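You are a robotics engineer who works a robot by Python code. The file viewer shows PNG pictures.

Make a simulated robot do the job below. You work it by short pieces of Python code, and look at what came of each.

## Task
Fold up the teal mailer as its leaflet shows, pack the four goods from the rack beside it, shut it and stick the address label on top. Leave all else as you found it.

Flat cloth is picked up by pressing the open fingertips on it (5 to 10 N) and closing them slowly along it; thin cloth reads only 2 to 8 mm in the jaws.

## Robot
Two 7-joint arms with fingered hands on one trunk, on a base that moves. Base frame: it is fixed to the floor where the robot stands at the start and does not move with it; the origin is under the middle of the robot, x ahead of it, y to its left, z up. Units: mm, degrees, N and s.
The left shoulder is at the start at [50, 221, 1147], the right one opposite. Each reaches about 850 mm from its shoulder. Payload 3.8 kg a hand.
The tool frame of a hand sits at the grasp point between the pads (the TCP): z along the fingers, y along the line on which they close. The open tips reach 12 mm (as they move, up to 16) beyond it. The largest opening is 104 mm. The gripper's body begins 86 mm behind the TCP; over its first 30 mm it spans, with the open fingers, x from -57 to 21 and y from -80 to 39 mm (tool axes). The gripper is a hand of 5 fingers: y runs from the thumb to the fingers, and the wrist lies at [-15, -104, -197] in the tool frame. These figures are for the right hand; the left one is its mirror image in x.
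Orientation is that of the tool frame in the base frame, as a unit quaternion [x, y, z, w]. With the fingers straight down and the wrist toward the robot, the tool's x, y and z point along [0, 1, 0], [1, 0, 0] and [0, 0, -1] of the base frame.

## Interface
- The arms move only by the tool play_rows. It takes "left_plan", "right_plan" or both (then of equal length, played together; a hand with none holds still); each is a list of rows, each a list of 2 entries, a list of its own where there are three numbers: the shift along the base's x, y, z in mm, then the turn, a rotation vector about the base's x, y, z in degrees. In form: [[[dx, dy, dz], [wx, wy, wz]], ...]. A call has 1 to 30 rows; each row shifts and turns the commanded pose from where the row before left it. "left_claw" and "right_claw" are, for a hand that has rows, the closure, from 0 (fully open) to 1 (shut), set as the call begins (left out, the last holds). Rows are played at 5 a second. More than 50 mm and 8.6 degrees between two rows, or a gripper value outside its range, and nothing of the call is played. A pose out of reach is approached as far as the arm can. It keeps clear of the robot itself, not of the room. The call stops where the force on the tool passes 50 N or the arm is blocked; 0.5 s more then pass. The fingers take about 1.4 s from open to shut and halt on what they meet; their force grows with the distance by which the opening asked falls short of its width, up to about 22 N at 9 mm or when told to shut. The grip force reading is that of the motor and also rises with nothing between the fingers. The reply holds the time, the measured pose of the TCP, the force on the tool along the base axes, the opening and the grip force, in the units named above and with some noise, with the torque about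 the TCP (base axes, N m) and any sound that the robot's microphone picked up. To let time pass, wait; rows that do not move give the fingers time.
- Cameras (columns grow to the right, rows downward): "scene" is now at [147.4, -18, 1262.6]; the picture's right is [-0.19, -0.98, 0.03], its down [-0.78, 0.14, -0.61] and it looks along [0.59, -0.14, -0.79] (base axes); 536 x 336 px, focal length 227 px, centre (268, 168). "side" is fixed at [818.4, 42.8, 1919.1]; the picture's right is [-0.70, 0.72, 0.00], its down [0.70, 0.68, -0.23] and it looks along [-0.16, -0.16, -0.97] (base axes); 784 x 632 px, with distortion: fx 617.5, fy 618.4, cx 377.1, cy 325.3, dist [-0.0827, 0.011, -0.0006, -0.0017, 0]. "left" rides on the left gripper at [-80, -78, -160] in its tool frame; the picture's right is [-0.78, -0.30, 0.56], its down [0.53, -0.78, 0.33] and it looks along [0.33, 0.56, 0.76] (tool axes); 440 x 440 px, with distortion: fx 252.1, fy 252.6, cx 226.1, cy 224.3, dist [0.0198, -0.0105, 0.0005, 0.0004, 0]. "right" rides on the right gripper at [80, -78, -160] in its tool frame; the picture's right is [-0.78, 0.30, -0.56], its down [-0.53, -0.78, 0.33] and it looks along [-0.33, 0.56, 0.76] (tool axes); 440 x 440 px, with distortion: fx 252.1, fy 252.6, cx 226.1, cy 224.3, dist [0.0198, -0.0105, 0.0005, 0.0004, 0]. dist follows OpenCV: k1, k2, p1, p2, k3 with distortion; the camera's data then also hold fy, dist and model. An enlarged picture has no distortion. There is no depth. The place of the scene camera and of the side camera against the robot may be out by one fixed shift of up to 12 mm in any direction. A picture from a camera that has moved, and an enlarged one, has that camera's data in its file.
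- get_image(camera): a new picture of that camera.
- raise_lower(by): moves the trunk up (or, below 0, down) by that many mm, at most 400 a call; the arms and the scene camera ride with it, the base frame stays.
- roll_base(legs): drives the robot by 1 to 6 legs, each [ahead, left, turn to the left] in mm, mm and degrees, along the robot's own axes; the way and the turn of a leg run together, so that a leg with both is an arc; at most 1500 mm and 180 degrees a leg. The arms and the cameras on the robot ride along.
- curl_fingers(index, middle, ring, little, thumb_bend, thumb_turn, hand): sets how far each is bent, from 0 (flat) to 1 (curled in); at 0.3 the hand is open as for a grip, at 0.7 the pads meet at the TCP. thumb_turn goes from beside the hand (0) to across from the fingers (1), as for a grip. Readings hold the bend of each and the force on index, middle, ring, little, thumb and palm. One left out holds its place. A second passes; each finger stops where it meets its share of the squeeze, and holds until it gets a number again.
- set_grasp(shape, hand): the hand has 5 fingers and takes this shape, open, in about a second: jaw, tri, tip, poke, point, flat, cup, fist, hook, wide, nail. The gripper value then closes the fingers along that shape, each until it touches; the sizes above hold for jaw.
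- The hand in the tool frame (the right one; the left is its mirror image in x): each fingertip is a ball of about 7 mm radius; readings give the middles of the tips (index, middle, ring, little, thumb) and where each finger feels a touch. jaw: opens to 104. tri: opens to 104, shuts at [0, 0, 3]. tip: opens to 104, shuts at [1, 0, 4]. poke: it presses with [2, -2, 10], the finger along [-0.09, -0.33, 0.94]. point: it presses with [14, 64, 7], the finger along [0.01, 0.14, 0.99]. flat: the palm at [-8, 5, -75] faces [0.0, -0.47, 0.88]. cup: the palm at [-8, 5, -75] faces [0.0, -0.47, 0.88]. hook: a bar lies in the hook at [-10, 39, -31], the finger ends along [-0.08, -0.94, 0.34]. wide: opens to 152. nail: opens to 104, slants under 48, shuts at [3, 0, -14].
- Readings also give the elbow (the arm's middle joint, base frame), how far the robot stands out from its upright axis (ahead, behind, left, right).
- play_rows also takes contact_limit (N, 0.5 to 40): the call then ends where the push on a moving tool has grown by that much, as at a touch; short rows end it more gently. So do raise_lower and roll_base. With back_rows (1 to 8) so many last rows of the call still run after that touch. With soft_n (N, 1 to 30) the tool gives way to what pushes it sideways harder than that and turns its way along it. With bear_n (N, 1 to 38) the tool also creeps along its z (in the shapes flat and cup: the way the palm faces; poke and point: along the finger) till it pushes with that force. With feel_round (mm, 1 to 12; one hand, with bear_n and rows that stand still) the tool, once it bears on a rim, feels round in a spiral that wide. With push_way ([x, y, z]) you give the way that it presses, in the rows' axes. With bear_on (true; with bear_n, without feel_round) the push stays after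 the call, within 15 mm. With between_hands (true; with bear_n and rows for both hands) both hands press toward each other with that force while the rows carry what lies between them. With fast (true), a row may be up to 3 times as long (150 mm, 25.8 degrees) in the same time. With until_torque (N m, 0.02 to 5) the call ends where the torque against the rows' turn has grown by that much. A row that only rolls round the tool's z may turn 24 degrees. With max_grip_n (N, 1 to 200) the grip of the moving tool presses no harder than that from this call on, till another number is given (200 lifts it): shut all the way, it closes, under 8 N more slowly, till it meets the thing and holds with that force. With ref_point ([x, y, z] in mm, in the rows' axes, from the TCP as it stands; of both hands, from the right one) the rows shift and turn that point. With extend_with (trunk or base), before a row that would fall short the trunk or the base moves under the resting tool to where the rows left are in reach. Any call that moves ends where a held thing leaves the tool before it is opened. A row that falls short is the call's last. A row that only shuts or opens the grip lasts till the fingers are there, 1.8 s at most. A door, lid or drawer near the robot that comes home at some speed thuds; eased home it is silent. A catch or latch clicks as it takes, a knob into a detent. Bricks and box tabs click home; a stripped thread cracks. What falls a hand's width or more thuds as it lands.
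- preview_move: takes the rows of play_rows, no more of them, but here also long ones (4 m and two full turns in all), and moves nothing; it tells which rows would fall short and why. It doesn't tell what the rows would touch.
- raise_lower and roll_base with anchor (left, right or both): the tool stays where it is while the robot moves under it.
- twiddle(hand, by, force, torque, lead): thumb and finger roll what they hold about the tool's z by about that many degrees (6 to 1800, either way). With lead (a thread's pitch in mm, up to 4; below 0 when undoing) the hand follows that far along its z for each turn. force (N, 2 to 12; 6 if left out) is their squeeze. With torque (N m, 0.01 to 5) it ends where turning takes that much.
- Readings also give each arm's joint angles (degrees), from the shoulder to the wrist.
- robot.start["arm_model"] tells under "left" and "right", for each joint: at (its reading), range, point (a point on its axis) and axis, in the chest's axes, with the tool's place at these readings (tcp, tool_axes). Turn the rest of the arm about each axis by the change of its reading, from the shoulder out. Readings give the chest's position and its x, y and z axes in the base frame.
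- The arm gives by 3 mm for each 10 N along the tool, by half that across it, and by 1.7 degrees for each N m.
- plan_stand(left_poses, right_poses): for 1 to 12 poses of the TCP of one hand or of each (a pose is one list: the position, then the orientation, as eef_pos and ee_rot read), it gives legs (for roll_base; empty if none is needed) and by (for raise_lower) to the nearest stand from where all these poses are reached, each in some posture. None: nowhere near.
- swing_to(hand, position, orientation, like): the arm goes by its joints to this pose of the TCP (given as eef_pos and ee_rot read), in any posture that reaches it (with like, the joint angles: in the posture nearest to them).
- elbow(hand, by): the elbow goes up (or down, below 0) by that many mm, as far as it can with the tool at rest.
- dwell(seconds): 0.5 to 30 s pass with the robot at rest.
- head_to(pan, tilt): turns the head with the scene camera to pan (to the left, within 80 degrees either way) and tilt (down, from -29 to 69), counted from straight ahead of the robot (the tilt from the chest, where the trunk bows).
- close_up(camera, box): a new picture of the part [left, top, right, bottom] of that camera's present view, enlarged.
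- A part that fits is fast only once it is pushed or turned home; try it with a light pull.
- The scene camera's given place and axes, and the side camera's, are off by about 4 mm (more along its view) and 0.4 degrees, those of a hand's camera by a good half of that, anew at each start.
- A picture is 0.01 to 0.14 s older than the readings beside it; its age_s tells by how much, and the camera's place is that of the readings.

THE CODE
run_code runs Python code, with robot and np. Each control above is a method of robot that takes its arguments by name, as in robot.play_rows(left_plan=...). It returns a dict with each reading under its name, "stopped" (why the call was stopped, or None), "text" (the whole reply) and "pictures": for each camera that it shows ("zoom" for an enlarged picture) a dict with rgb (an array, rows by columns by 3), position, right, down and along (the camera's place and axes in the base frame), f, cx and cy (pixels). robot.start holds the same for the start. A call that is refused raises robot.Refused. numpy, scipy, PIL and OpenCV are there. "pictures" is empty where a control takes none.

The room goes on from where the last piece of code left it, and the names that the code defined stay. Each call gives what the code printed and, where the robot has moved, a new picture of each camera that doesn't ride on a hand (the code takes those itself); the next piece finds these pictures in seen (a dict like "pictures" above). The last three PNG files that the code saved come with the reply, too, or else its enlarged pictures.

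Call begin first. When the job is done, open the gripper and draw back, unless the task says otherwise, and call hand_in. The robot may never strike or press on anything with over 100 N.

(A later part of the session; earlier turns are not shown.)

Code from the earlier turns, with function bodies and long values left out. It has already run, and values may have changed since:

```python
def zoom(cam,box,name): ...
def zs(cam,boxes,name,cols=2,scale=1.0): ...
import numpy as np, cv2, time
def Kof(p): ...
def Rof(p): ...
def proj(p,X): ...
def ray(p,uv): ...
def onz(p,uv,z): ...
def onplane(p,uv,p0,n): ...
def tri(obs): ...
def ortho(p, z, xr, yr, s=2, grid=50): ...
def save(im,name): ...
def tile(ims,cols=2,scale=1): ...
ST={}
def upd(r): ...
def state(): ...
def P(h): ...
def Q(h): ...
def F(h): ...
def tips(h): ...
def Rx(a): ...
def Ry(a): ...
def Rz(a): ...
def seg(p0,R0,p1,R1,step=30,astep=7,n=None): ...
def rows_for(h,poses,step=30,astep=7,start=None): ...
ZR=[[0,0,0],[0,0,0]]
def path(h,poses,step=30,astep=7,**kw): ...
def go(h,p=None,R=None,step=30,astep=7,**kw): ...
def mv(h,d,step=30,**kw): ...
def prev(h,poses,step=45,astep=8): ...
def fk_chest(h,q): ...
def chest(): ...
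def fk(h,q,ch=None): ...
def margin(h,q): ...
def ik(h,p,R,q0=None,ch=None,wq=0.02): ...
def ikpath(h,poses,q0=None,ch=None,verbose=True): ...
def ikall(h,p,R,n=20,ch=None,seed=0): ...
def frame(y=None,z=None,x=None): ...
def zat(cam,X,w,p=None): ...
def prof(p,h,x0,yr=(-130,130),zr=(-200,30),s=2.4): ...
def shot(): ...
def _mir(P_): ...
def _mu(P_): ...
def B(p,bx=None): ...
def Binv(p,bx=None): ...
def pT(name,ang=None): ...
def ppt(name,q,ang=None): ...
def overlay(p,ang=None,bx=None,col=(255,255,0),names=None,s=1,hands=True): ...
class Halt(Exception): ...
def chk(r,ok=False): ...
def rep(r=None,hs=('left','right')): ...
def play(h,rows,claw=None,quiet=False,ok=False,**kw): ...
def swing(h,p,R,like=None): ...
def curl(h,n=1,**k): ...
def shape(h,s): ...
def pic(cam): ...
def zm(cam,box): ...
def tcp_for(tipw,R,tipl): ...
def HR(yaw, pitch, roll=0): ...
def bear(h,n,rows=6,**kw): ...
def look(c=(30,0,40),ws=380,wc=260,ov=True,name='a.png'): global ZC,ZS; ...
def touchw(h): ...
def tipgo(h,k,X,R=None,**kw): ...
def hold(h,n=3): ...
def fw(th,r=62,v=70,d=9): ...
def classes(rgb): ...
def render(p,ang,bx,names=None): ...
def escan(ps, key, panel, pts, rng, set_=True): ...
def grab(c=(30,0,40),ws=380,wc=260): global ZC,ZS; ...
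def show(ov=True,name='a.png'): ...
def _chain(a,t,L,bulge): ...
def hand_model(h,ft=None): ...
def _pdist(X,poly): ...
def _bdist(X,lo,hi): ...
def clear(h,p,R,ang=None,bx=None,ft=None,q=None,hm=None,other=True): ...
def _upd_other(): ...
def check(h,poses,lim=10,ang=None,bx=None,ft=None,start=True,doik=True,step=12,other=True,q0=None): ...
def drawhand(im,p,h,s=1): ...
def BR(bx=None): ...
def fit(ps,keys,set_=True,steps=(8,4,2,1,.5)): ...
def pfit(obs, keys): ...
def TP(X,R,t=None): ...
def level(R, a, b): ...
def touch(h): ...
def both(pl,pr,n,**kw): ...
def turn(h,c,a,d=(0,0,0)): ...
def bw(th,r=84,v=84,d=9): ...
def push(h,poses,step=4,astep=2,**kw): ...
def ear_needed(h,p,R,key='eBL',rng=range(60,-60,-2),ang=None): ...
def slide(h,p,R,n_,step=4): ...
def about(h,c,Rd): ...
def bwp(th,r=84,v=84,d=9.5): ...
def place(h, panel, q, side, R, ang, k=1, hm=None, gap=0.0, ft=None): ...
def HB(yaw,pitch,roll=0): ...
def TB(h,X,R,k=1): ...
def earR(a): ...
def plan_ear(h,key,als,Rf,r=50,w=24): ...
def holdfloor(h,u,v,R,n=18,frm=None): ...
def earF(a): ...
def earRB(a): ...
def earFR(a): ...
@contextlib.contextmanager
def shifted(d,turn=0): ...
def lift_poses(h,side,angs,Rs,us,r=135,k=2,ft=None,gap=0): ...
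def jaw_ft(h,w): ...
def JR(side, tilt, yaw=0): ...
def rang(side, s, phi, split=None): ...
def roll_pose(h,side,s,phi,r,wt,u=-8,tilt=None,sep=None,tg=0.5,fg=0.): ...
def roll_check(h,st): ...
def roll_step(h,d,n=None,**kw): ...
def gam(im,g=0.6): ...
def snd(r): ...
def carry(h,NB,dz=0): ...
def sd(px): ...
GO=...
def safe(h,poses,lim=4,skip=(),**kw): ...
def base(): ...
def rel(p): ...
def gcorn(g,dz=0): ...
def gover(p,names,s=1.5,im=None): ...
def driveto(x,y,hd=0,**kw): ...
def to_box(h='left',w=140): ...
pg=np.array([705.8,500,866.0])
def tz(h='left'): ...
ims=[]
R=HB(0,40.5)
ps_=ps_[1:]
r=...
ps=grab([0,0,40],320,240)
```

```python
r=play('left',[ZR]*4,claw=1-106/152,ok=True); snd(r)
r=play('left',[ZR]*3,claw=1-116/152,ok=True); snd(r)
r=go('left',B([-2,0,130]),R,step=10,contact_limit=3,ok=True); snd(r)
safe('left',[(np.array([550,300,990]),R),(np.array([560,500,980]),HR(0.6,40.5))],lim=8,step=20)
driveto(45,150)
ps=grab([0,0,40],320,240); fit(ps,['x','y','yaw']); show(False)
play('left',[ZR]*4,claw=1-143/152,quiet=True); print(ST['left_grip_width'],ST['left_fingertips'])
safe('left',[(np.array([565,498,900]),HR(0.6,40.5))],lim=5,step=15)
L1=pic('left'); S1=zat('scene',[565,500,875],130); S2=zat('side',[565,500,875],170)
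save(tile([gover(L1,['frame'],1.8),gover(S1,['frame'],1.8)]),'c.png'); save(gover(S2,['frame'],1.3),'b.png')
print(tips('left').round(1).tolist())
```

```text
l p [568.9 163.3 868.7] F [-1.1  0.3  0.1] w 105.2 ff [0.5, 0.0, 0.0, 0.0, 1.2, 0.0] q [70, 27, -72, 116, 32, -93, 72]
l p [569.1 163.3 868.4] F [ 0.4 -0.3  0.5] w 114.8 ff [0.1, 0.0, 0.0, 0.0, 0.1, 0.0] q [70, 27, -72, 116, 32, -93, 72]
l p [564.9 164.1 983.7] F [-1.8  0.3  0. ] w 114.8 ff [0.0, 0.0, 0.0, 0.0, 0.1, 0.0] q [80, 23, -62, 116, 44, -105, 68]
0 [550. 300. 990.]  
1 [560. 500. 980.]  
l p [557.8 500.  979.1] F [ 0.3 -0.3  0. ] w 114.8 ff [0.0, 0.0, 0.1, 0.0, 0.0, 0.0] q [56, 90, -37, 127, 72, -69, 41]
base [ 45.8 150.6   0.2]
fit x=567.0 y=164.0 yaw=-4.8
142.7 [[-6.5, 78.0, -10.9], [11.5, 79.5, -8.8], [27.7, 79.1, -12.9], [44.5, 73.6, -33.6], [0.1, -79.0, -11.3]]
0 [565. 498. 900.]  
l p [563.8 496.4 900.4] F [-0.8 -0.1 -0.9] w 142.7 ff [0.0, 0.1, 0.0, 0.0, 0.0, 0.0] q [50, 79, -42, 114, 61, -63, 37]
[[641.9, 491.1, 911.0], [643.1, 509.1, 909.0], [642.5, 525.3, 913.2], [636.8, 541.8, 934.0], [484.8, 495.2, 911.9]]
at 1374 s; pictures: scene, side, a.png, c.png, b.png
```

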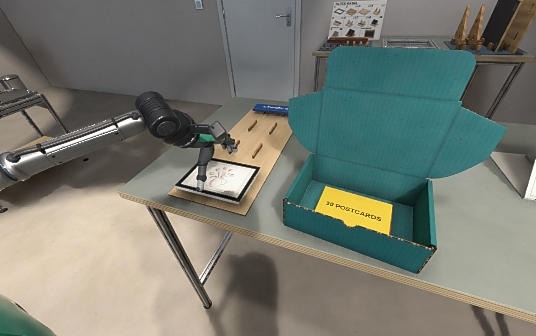

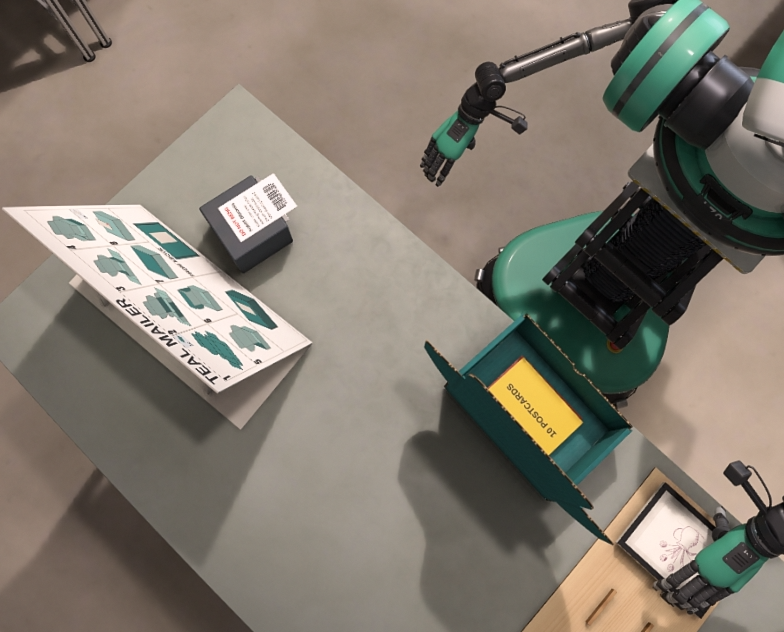

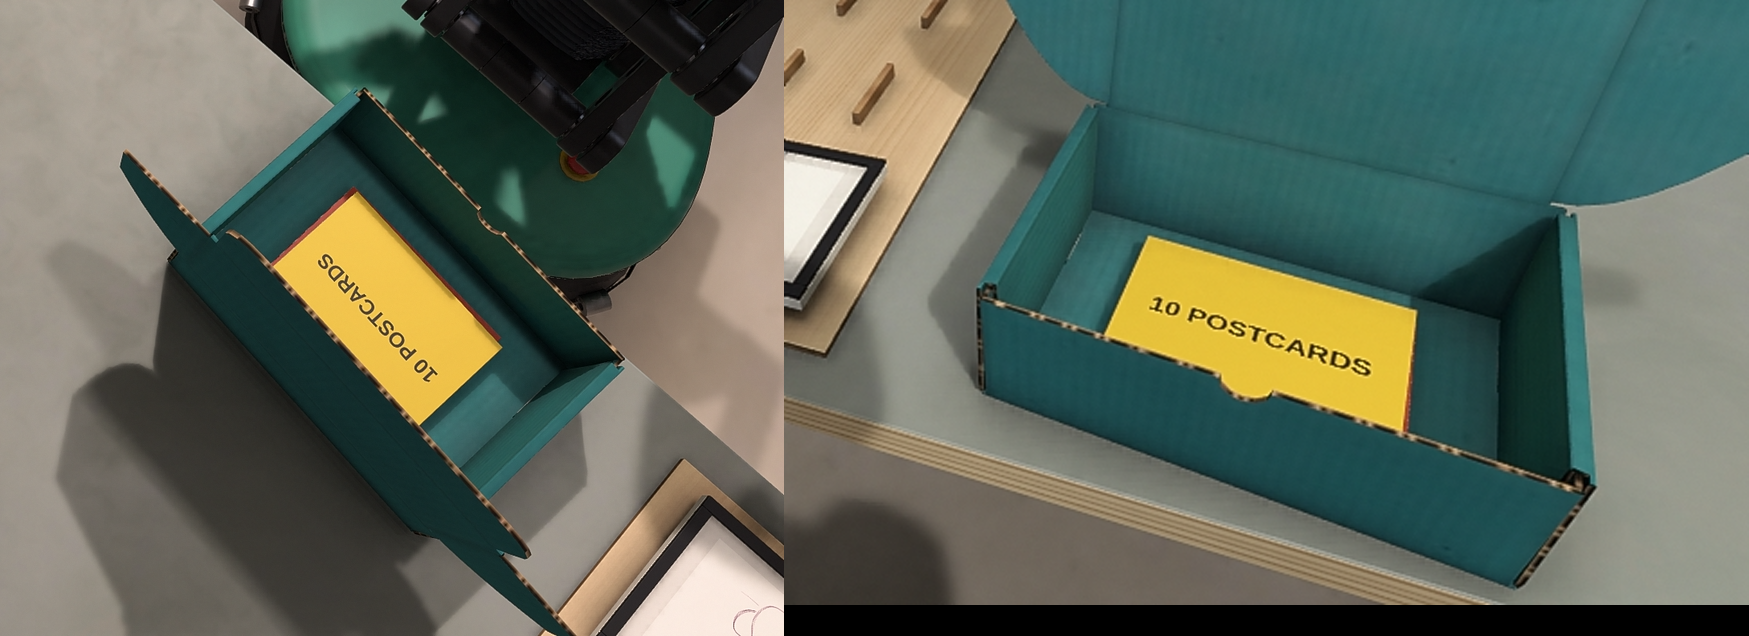

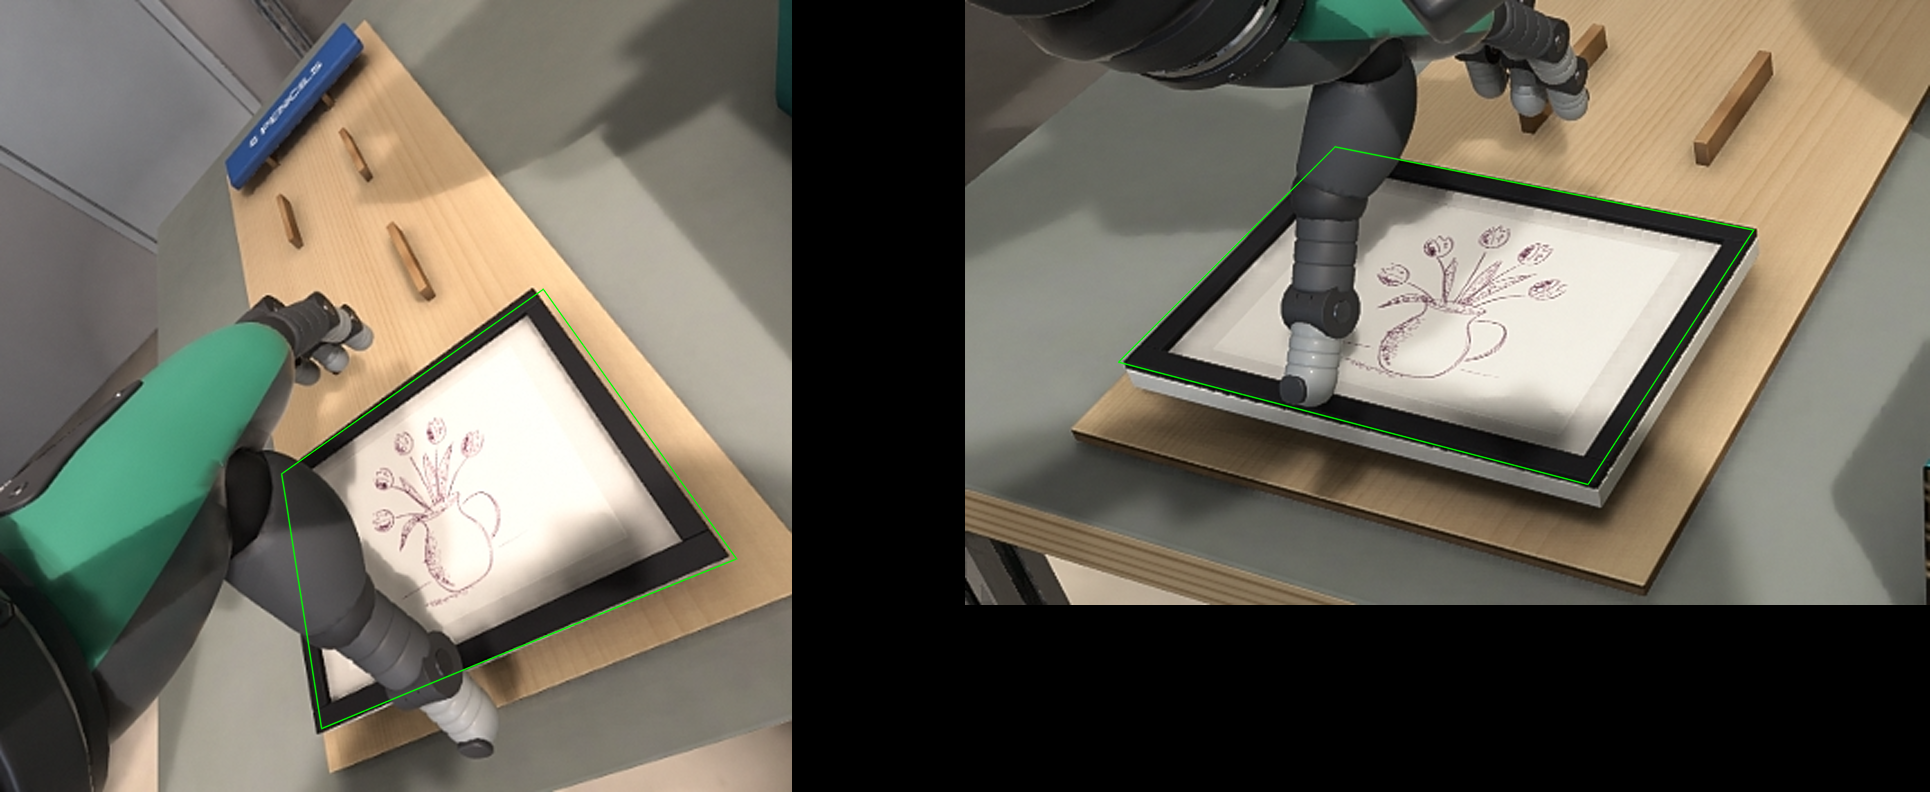

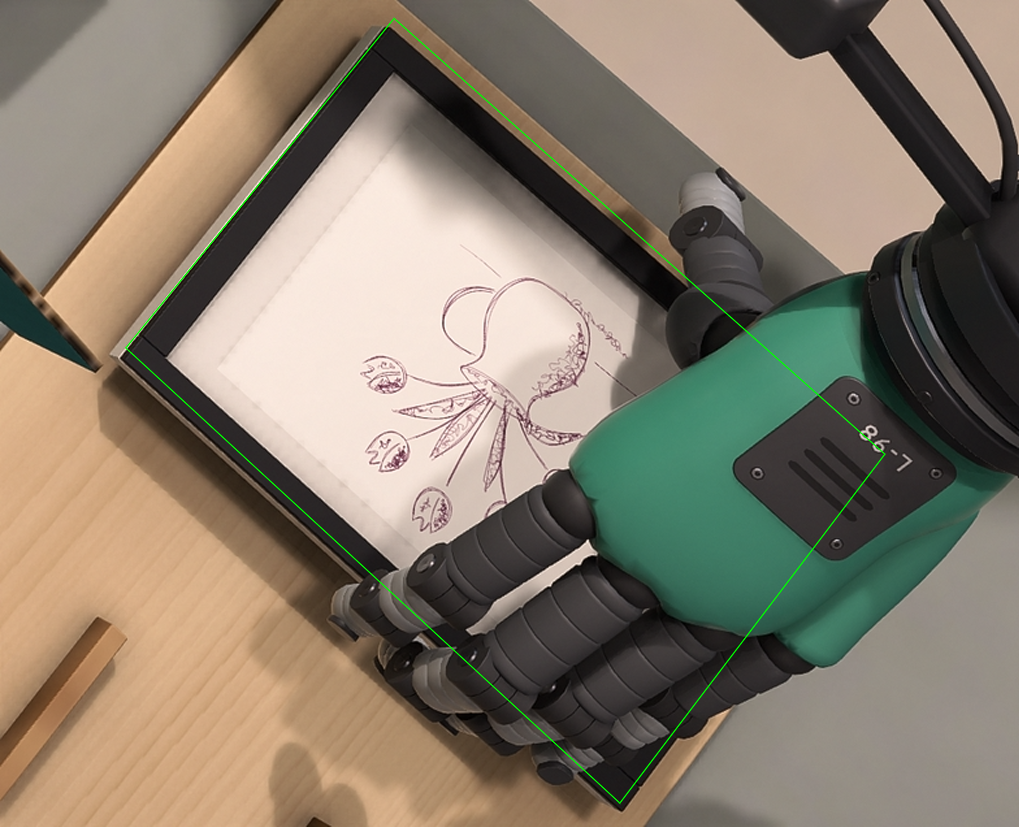

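```python
R=HR(0.8,40.5)
pg=np.array([565,497,866.5])   # tips ride about 6 mm above the TCP at this opening
go('left',pg+[0,0,15],R,step=5,quiet=True)
r=go('left',pg,R,step=2,contact_limit=2.5,ok=True)
r=play('left',[ZR]*6,claw=1.0,max_grip_n=10,ok=True)
print(tips('left').round(1).tolist()); print(ST['left_fingertips'],tz())
r=mv('left',[0,0,6],step=3,ok=True); snd(r)
ims=[]
for i in range(5):
    r=upd(robot.dwell(seconds=4)); print(ST['time_s'],ST['left_grip_width'],ST['left_mean force'],tz(),ST['left_finger forces'],np.array(ST['left_fingertips'])[[0,1,2,4],1]); snd(r)
    if i in(0,4): ims.append(zat('scene',P('left')+[-30,0,0],90))
save(tile(ims,scale=1.7),'c.png')
```

```text
l p [565.2 497.5 865.4] F [-0.7 -0.6  0.5] w 142.7 ff [0.1, 0.1, 0.2, 0.1, 0.6, 0.1] q [47, 78, -44, 113, 58, -58, 38]
l p [565.1 496.4 865.6] F [-0.9  0.   3. ] w 126.2 ff [10.2, 5.4, 4.9, 0.0, 20.6, 0.0] q [47, 78, -44, 113, 58, -58, 38]
[[636.8, 490.4, 870.5], [634.0, 507.7, 867.3], [633.9, 523.2, 870.3], [624.2, 540.0, 886.0], [492.3, 494.7, 872.4]]
[[-6.4, 71.6, -5.2], [10.9, 69.0, -2.0], [26.4, 68.9, -5.1], [43.2, 59.3, -20.8], [-1.3, -72.8, -6.5]] [-14.0, -2.1, -11.3, None, -14.3]
l p [566.2 496.1 871.7] F [ 1.5 -0.1  3.1] w 125.3 ff [8.8, 4.0, 2.7, 0.1, 13.1, 0.0] q [47, 78, -43, 113, 59, -58, 37]
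1386.5 124.7 [1.43, 0.65, 2.99] [-11.6, -0.5, -5.3, None, -7.5] [7.0, 4.5, 3.7, 0.0, 13.4, 0.1] [ 68.9  67.   66.3 -73.9]
1390.7 126.3 [1.15, 0.67, 2.85] [-12.1, -1.0, -4.8, None, -5.9] [6.7, 4.3, 3.5, 0.0, 13.3, 0.0] [ 68.1  67.   65.6 -73.9]
1394.7 126.6 [1.13, 0.68, 2.68] [-11.6, -0.4, -4.5, None, -5.8] [6.6, 4.2, 3.7, 0.1, 13.2, 0.0] [ 68.1  67.   65.6 -73.9]
1398.8 126.5 [1.1, 0.72, 2.78] [-12.7, -0.6, -4.5, None, -5.1] [7.0, 4.2, 3.6, 0.1, 13.5, 0.0] [ 68.1  67.   65.6 -73.9]
1402.8 126.7 [1.33, 0.49, 2.83] [-12.3, -0.6, -5.5, None, -6.3] [6.4, 3.9, 3.4, 0.0, 11.7, 0.0] [ 67.9  65.6  64.2 -73.9]
at 1403 s; pictures: scene, side, c.png
```

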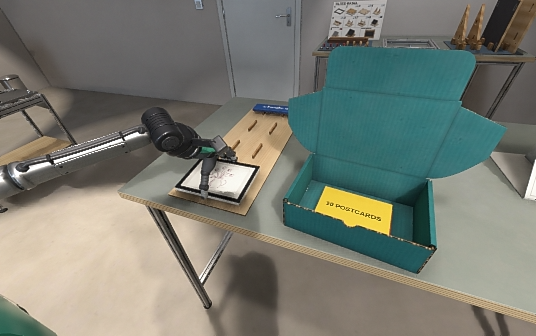

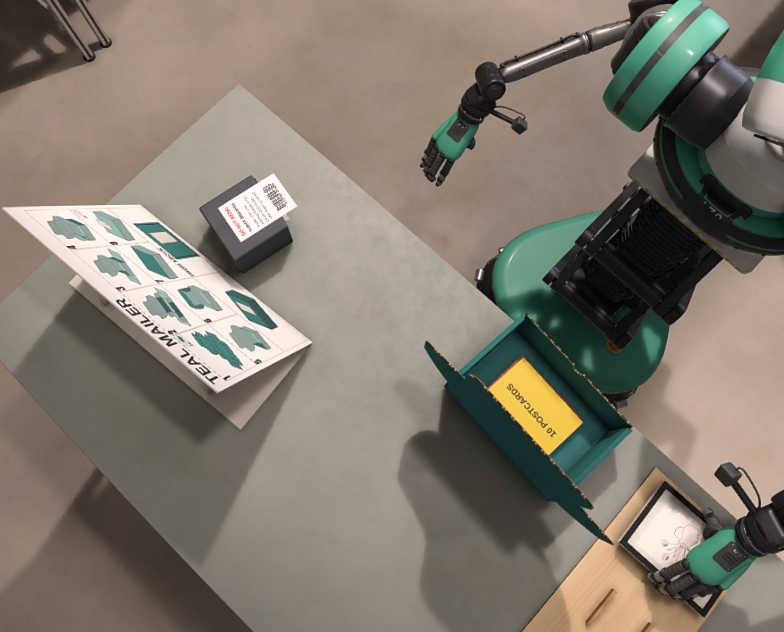

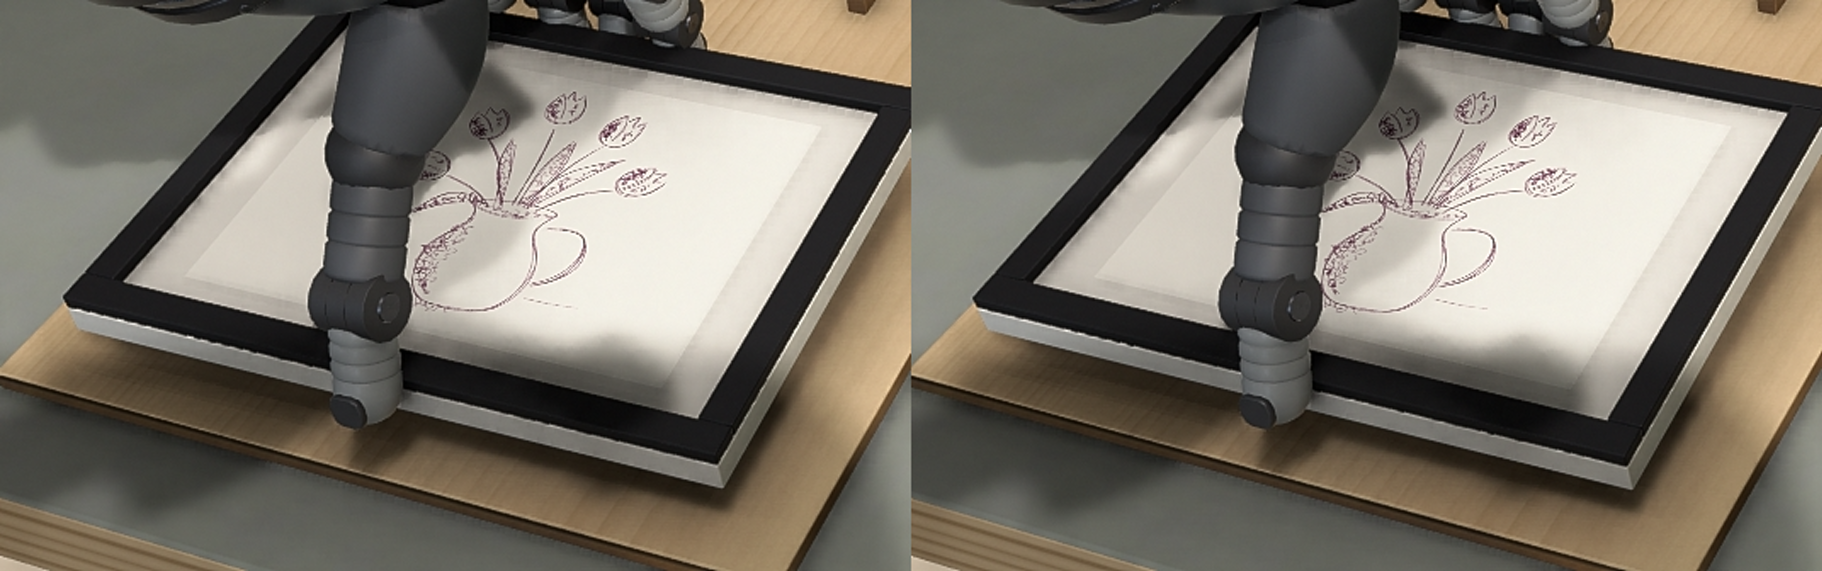

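```python
r=play('left',[ZR]*4,claw=1-143/152,max_grip_n=200,ok=True); snd(r)
mv('left',[0,0,110],step=15)
shape('left','flat')
FTL=np.array(ST['left_fingertips']); print(FTL.tolist())
def two(c,yaw,half,slant=9,pitch=78,du=10,ftl=None,ftr=None):
    # c: point on the frame's middle at the height of the middle fingertips
    out={}
    for h,sg,ft in (('left',1,ftl),('right',-1,ftr)):
        R=Rz(yaw)*Rx(-sg*slant)*HR(0,pitch,-90*sg)
        X=np.array(c)+Rz(yaw).apply([du,sg*half,0])
        out[h]=(tcp_for(X,R,ft[1]),R)
    return out
FTR=FTL*[-1,1,1]
T=two([565,499.5,865.5],0.8,97.5,ftl=FTL,ftr=FTR)
for h,ft in (('left',FTL),('right',FTR)): print(h,T[h][0],(T[h][0]+T[h][1].apply(ft)).round(1).tolist())
Tup=two([550,499.5,965],0.8,97.5,ftl=FTL,ftr=FTR)
for dx,dz in ((45,100),(45,180),(10,150),(80,180)):
    with shifted([dx-base()[0],499-base()[1],dz]):
        print(dx,dz)
        for tt in (T,Tup):
            s=ikall('left',*tt['left'],n=8)
            print([(round(m),np.round(q).astype(int).tolist()) for m,q,_ in s[:3]])
```

```text
l p [565.3 497.7 871. ] F [ 0.4 -0.2 -0.1] w 143.5 ff [0.1, 0.1, 0.0, 0.0, 0.0, 0.1] q [47, 79, -43, 114, 58, -58, 38]
l p [565.7 495.7 980.7] F [-0.6 -0.4 -0.3] w 143.5 ff [0.0, 0.1, 0.0, 0.1, 0.1, 0.0] q [58, 76, -36, 114, 68, -74, 32]
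[[-11.5, 95.9, -23.7], [11.0, 102.7, -17.2], [31.7, 95.1, -22.5], [54.6, 75.3, -33.6], [-51.6, 49.1, -45.9]]
left [571.4 528.9 944.9] [[593.7, 600.1, 879.1], [573.6, 597.1, 865.5], [551.5, 596.7, 870.3], [524.5, 594.6, 887.8], [622.5, 596.1, 937.8]]
right [572.3 470.3 944.9] [[596.5, 399.7, 879.1], [576.4, 402.1, 865.5], [554.2, 402.0, 870.3], [527.1, 403.3, 887.8], [625.2, 404.5, 937.8]]
45 100
[(41, [86, 44, -89, 103, -101, 59, -30]), (41, [63, 40, -62, 103, -114, 74, -35]), (37, [58, 38, -56, 103, -117, 78, -37])]
[(34, [105, 47, -96, 110, -88, 62, -27]), (34, [76, 43, -62, 110, -103, 81, -29]), (31, [73, 42, -59, 110, -105, 84, -30])]
45 180
[(47, [74, 41, -87, 97, -109, 54, -33]), (46, [58, 38, -67, 97, -118, 65, -39]), (42, [52, 36, -58, 97, -122, 69, -41])]
[(36, [90, 46, -91, 108, -100, 59, -27]), (36, [65, 42, -62, 108, -112, 75, -32]), (35, [59, 40, -55, 108, -116, 80, -34])]
10 150
[(50, [87, 38, -97, 91, -97, 51, -37]), (45, [60, 34, -61, 91, -116, 70, -43]), (44, [59, 34, -60, 91, -117, 71, -44])]
[(43, [98, 43, -96, 101, -91, 59, -32]), (37, [70, 38, -61, 101, -108, 78, -36]), (35, [68, 37, -58, 101, -110, 80, -37])]
80 180
[(39, [77, 45, -92, 105, -112, 52, -26]), (39, [57, 43, -69, 105, -120, 63, -33]), (39, [51, 41, -62, 105, -123, 67, -35])]
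[(28, [79, 50, -81, 116, -107, 65, -24]), (28, [59, 45, -59, 116, -115, 78, -29]), (28, [58, 44, -57, 116, -116, 79, -29])]
at 1410 s; pictures: scene, side
```

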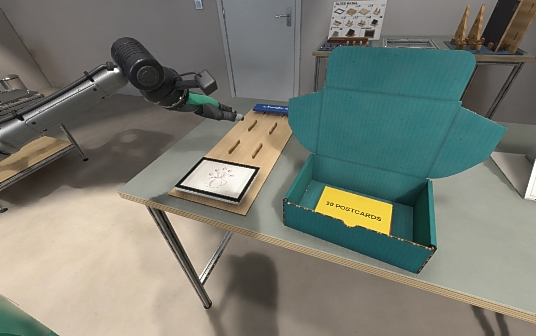

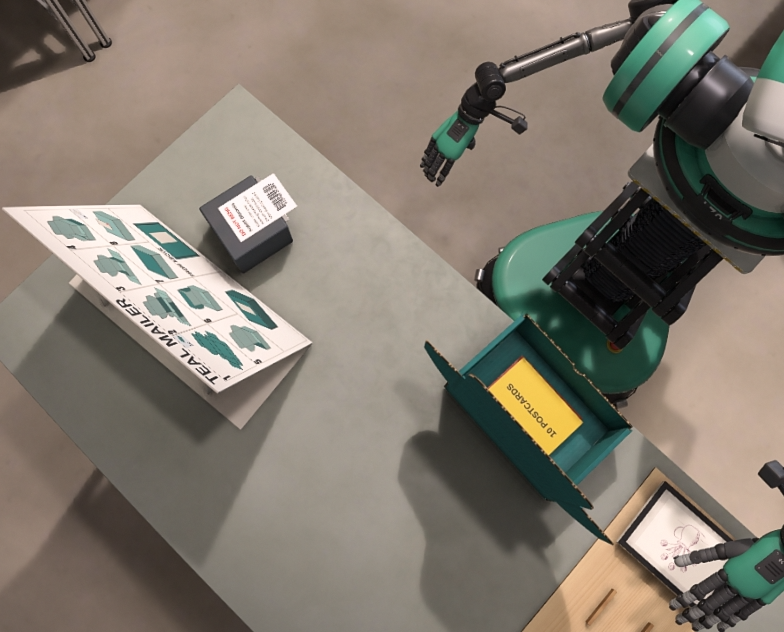

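```python
go('left',[480,470,1020],HR(0,40.5),quiet=True)
driveto(-230,499)
r=upd(robot.raise_lower(by=150)); rep(r); print(ST['chest position'])
shape('right','flat'); FTR=np.array(ST['right_fingertips']); print(FTR.tolist())
b=base()
T0=two([b[0]+500,b[1],985],0,150,ftl=FTL,ftr=FTR)
swing('left',*T0['left'],like=[65,42,-62,108,-112,75,-32])
swing('right',*T0['right'],like=[65,42,-62,108,-112,75,-32])
upd(robot.head_to(pan=0,tilt=45))
```

```text
base [-241.2  493.8    1.1]
l p [ 195.7  822.1 1169.8] F [ 0.6  0.7 -0.5] w 0.2 ff [0.0, 0.0, 0.0, 0.1, 0.1, 0.0] q [42, 80, -23, 123, 71, -80, 37]
r p [-65.9  48.4 779. ] F [-0.1 -0.6  0.6] w 97.7 ff [0.0, 0.0, 0.0, 0.0, 0.1, 0.0] q [-56, 20, 34, 114, 59, -40, -31]
[-259.8, 495.1, 1285.6]
[[12.0, 95.2, -23.2], [-10.2, 101.0, -15.1], [-32.5, 97.2, -23.2], [-52.4, 71.2, -30.7], [47.4, 51.8, -44.8]]
l p [ 265.8  575.9 1065.7] F [-0.4  0.  -0.5] w 0.2 ff [0.1, 0.0, 0.0, 0.1, 0.0, 0.0] q [64, 46, -61, 102, -102, 78, -42]
r p [ 264.5  409.4 1063.6] F [ 0.1 -1.   0. ] w 0.0 ff [0.0, 0.0, 0.0, 0.0, 0.0, 0.0] q [59, 49, -56, 105, -103, 79, -42]
at 1430 s; pictures: scene, side
```

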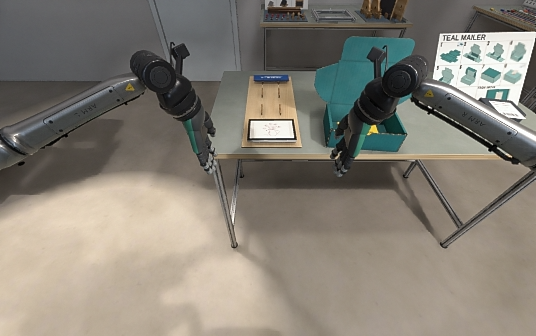

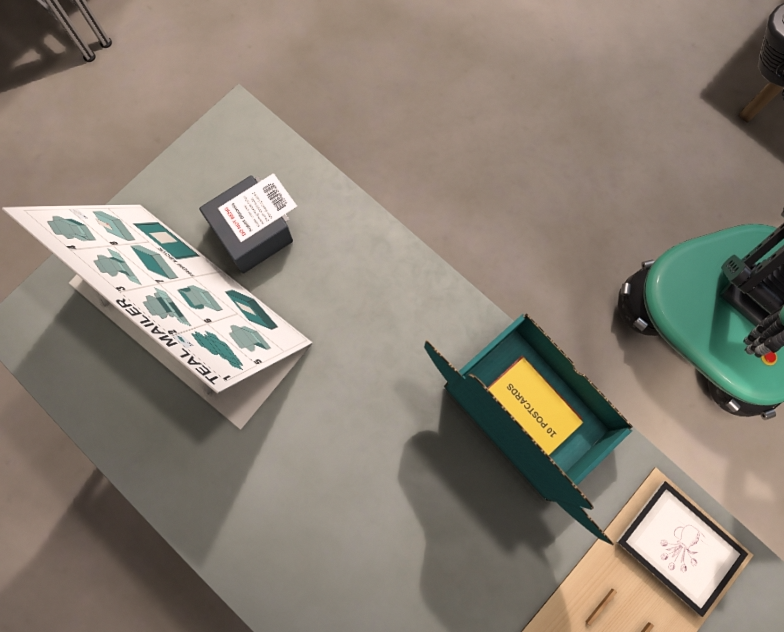

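```python
src='''
def duo(Ts,step=15,astep=3,ok=False,quiet=False,**kw):
    if isinstance(Ts,dict): Ts=[Ts]
    cur={h:(P(h),Q(h)) for h in('left','right')}; rows={'left':[],'right':[]}
    for T in Ts:
        n=max(len(seg(*cur[h],*T[h],step,astep)) for h in cur)
        for h in cur: rows[h]+=seg(*cur[h],*T[h],n=n); cur[h]=T[h]
    return duorows(rows['left'],rows['right'],ok,quiet,**kw)
def duorows(L,R_,ok=False,quiet=False,**kw):
    for i in range(0,len(L),30):
        r=upd(robot.play_rows(left_plan=L[i:i+30],right_plan=R_[i:i+30],**kw)); chk(r,ok)
        if r['stopped'] or 'out of reach' in r['text']: break
    if not quiet: rep(r)
    else: rep(r,())
    return r
def two(c,yaw,half,slant=9,pitch=78,du=10,ftl=None,ftr=None):
    out={}
    for h,sg,ft in (('left',1,ftl),('right',-1,ftr)):
        R=Rz(yaw)*Rx(-sg*slant)*HR(0,pitch,-90*sg)
        X=np.array(c)+Rz(yaw).apply([du,sg*half,0])
        out[h]=(tcp_for(X,R,ft[1]),R)
    return out
'''
open('lib11.py','a').write(src); exec(src)
b=base()
duo(two([b[0]+505,b[1],965],0,112,ftl=FTL,ftr=FTR))
driveto(50,499)
S1=zat('scene',[565,500,875],200); S2=zat('side',[565,500,875],200)
save(tile([gover(S1,['frame'],1.7),gover(S2,['frame'],1.1)]),'c.png')
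for h in('left','right'): check(h,[two([565,499.5,900],0.8,110,ftl=FTL,ftr=FTR)[h]],lim=30)
```

```text
l p [ 273.3  537.1 1044.4] F [ 0.5 -0.3  0. ] w 0.2 ff [0.0, 0.1, 0.0, 0.0, 0.0, 0.0] q [63, 40, -64, 100, -107, 75, -38]
r p [ 269.2  446.8 1044.8] F [0.  0.1 0. ] w 0.0 ff [0.0, 0.1, 0.0, 0.0, 0.0, 0.0] q [59, 43, -59, 102, -108, 78, -39]
base [ 51.1 492.6   0.3]
0 [571. 541. 979.] q [58, 39, -66, 94, -110, 68, -42] err 0 marg 44 goods:middle_tip 18
0 [572. 455. 979.] q [55, 38, -63, 93, -111, 71, -45] err 0 marg 42 goods:middle_tip 21
at 1434 s; pictures: scene, side, c.png
```

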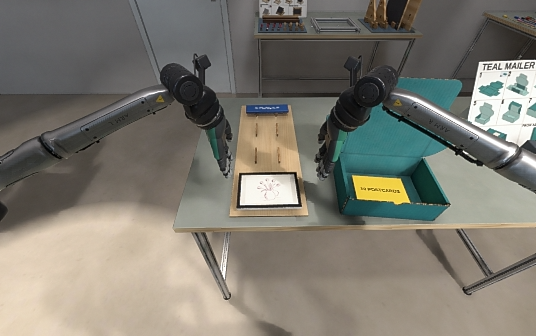

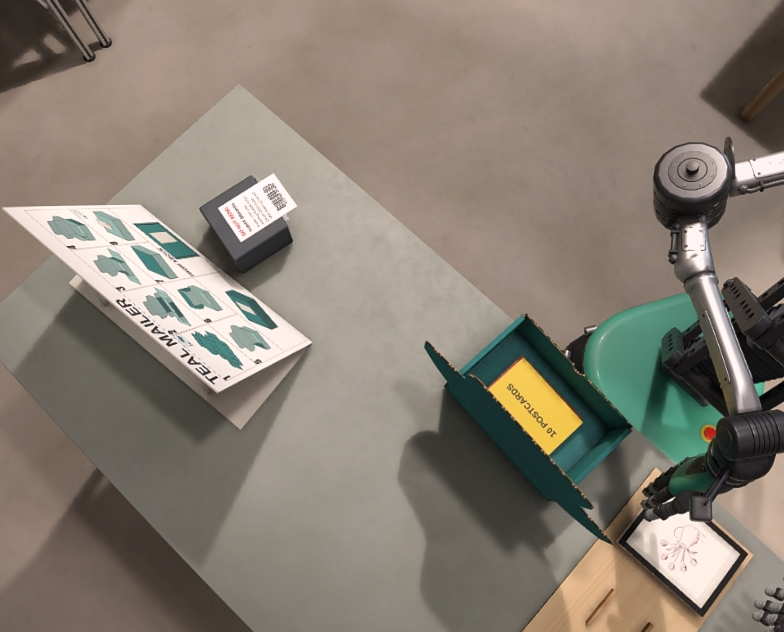

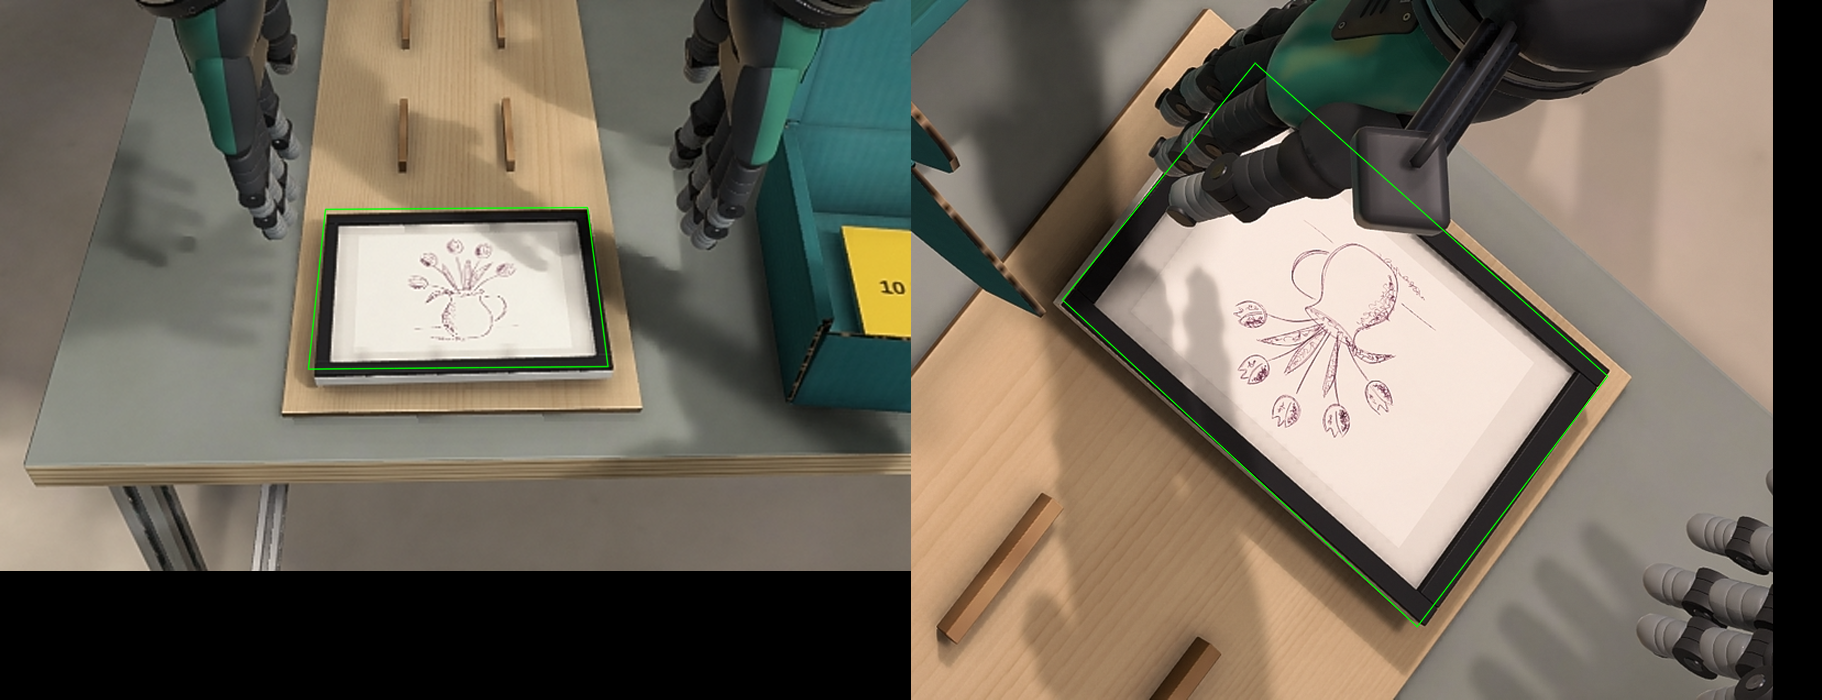

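```python
GO['frame'].update(c=[563,498.5,880],yaw=0.2)
c=[563,498.5,866]
duo([two([563,498.5,900],0.2,110,ftl=FTL,ftr=FTR)],step=12,quiet=True)
r=duo([two(c,0.2,110,ftl=FTL,ftr=FTR)],step=4,ok=True,contact_limit=3)
duo([two(c,0.2,102,ftl=FTL,ftr=FTR)],step=2,quiet=True)
def mf(h): return np.array(ST[h+'_mean force'])
def st2(): print('L',mf('left'),ST['left_finger forces'][:4],'R',mf('right'),ST['right_finger forces'][:4])
for i in range(16):
    r=duorows([[[0,-0.5,0],[0,0,0]]]*2+[ZR]*2,[[[0,0.5,0],[0,0,0]]]*2+[ZR]*2,ok=True,quiet=True)
    if i>2: st2()
    if r['stopped'] or (mf('left')[1]-mf('right')[1])/2>9: break
for h in('left','right'): print(tips(h).round(1).tolist()); print([None if t is None else (P(h)+Q(h).apply(t)).round().tolist() for t in ST[h+'_touch']])
save(tile([zat('scene',[565,500,885],130),pic('left')],scale=1.7),'c.png')
```

```text
l p [572.  540.5 945.5] F [-0.1 -0.7  0.5] w 0.2 ff [0.0, 0.0, 0.1, 0.0, 0.1, 0.0] q [56, 38, -68, 92, -112, 65, -43]
r p [569.6 455.5 945.6] F [-0.8 -0.8 -0.2] w 0.0 ff [0.1, 0.1, 0.0, 0.1, 0.0, 0.0] q [53, 38, -64, 92, -114, 67, -44]
L [-0.1  0.2  0.4] [0.0, 0.6, 0.1, 0.0] R [-0.2 -0.3  0.4] [0.0, 0.2, 0.0, 0.0]
L [-0.1  0.2  0.1] [0.1, 0.2, 0.0, 0.1] R [0.2 0.  0.2] [0.0, 0.3, 0.0, 0.0]
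L [0.2 0.2 0. ] [0.0, 0.2, 0.1, 0.1] R [-0.1 -0.7  0. ] [0.0, 0.7, 0.1, 0.0]
L [-0.1  0.8 -0.3] [0.1, 0.4, 0.0, 0.0] R [ 0.2 -1.6 -0.2] [0.8, 1.3, 0.0, 0.0]
L [0.1 0.3 0.3] [0.1, 1.5, 0.0, 0.0] R [ 0.2 -2.7 -0.1] [0.9, 2.1, 0.0, 0.0]
L [-0.2  0.9  0.4] [0.0, 0.3, 0.0, 0.1] R [ 0.  -1.1  0.5] [0.1, 0.7, 0.3, 0.0]
L [0.1 1.3 0.2] [0.3, 0.0, 0.2, 0.1] R [-0.1 -1.   1.2] [0.1, 0.9, 0.3, 0.0]
L [ 0.1  0.7 -0.3] [0.6, 0.0, 0.3, 0.0] R [-0.1 -1.   0.1] [0.0, 0.0, 1.5, 0.0]
L [-0.1  2.1 -0.1] [1.4, 0.2, 0.8, 0.0] R [-0.5 -2.2  0.2] [0.1, 0.1, 2.3, 0.0]
L [0.5 4.  0.2] [3.1, 0.0, 0.9, 0.0] R [-0.6 -3.   1.2] [0.3, 1.7, 2.9, 0.1]
L [0.3 3.5 0.4] [1.3, 0.9, 1.7, 0.0] R [-0.6 -3.4  0.6] [0.2, 0.0, 2.9, 0.0]
L [0.2 5.2 0.5] [2.1, 0.6, 2.5, 0.0] R [-0.4 -5.1 -0.1] [0.5, 0.5, 4.3, 0.0]
L [ 0.7  5.  -0.2] [2.2, 0.7, 2.9, 0.0] R [-0.6 -5.6  0.6] [0.9, 0.1, 4.9, 0.0]
[[590.9, 594.7, 881.3], [570.2, 592.8, 867.5], [547.6, 592.8, 870.6], [521.1, 590.4, 891.6], [610.0, 591.8, 931.9]]
[[592.0, 588.0, 881.0], [571.0, 588.0, 868.0], [548.0, 587.0, 871.0], None, None]
[[592.9, 403.4, 880.3], [572.9, 402.3, 864.9], [549.1, 403.8, 870.0], [522.1, 405.7, 890.0], [612.8, 404.8, 931.1]]
[[591.0, 408.0, 880.0], None, [549.0, 408.0, 870.0], None, None]
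at 1459 s; pictures: scene, side, c.png
```

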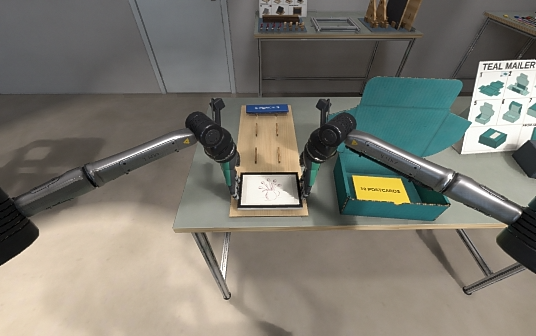

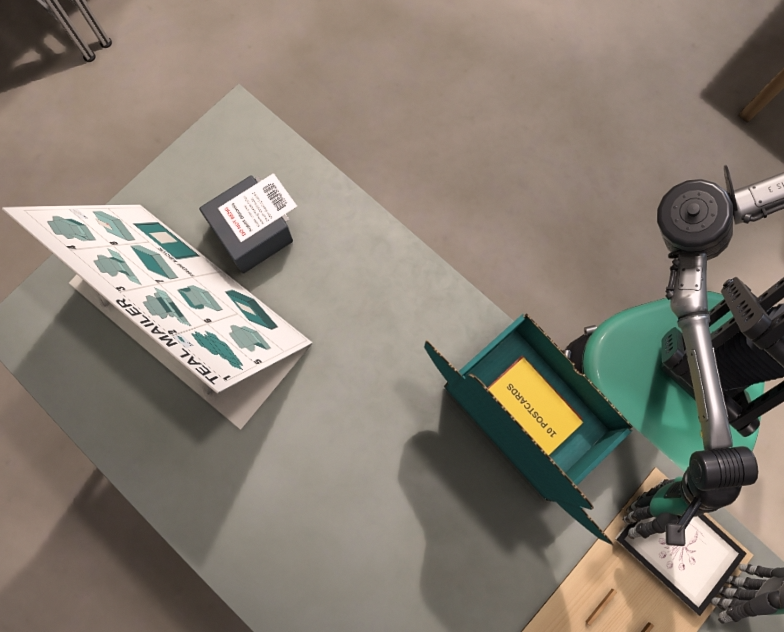

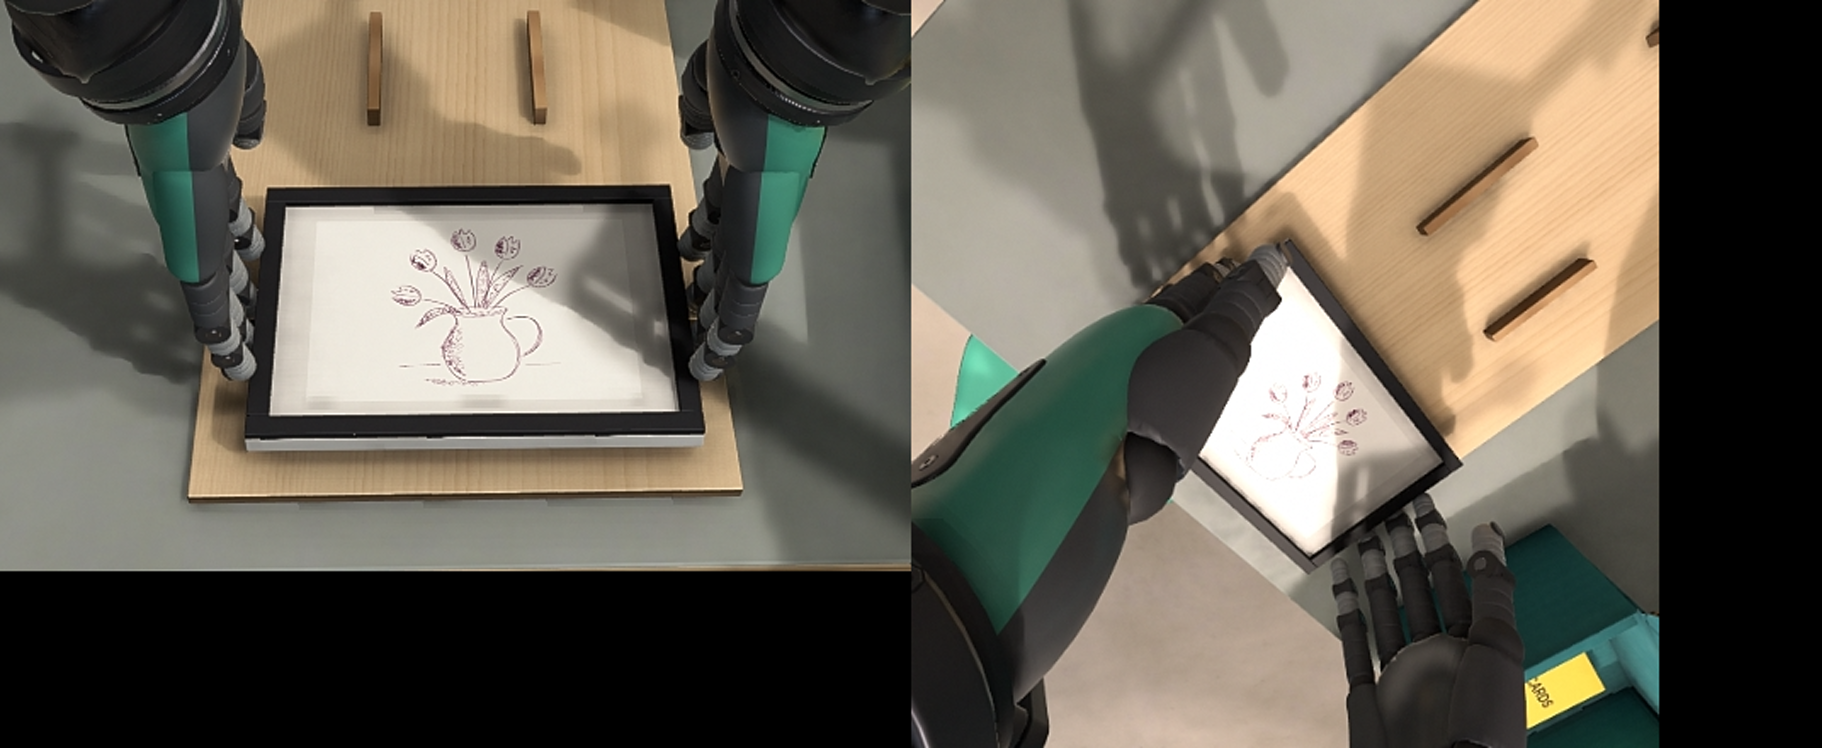

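```python
for i in range(10):
    r=duorows([[[0,-0.5,0],[0,0,0]]]*2+[ZR]*2,[[[0,0.5,0],[0,0,0]]]*2+[ZR]*2,ok=True,quiet=True)
    if r['stopped'] or (mf('left')[1]-mf('right')[1])/2>10: break
st2(); print(i)
def tw(h): return [None if t is None else round(float((P(h)+Q(h).apply(t))[2]-tips(h)[k][2]),1) for k,t in enumerate(ST[h+'_touch'][:3])]
for h in('left','right'): print(ST[h+'_fingertips'][:4],tw(h))
up=[[[0,0,2],[0,0,0]]]*4+[ZR]*2
r=duorows(up,up,ok=True,quiet=True); st2()
ims=[]
for i in range(4):
    r=upd(robot.dwell(seconds=4)); snd(r); st2(); print(tw('left'),tw('right'))
    if i in(0,3): ims.append(zat('scene',[540,500,885],110))
save(tile(ims,scale=1.7),'c.png')
```

```text
L [ 0.5 11.1  0.9] [4.1, 1.0, 6.6, 0.0] R [ -0.4 -10.4   0.1] [1.4, 0.5, 8.7, 0.1]
4
[[-11.7, 95.6, -24.7], [10.1, 105.5, -21.1], [32.7, 97.2, -23.7], [54.7, 75.6, -37.1]] [-2.1, 1.3, 0.3]
[[11.5, 97.2, -24.6], [-10.6, 106.1, -19.7], [-33.6, 97.8, -25.0], [-55.4, 75.4, -36.1]] [1.8, 4.2, -0.3]
L [-0.1 11.1 -0.4] [0.0, 2.7, 8.4, 0.0] R [ -0.1 -11.1  -0.8] [0.3, 4.2, 7.1, 0.3]
L [ 0.2 11.  -0.6] [0.0, 2.5, 8.9, 0.0] R [ -0.1 -11.   -0.7] [0.2, 1.8, 9.7, 0.1]
[None, -0.3, -0.0] [None, -1.2, 0.1]
L [ 0.1 11.7 -0.6] [0.0, 2.8, 8.8, 0.1] R [ -0.1 -11.7  -0.9] [0.2, 2.8, 9.0, 0.0]
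[None, -1.3, 0.7] [None, 0.0, -0.0]
L [ 0.  11.6 -0.6] [0.0, 2.5, 9.0, 0.1] R [  0.1 -11.5  -0.8] [0.0, 2.6, 8.9, 0.0]
[None, -0.9, -0.5] [None, 0.3, 0.4]
L [ 0.  11.2 -0.3] [0.1, 4.2, 7.6, 0.1] R [  0.  -11.1  -0.6] [0.0, 2.6, 9.9, 0.1]
[None, 4.2, 0.2] [None, 0.1, -0.3]
at 1484 s; pictures: scene, side, c.png
```

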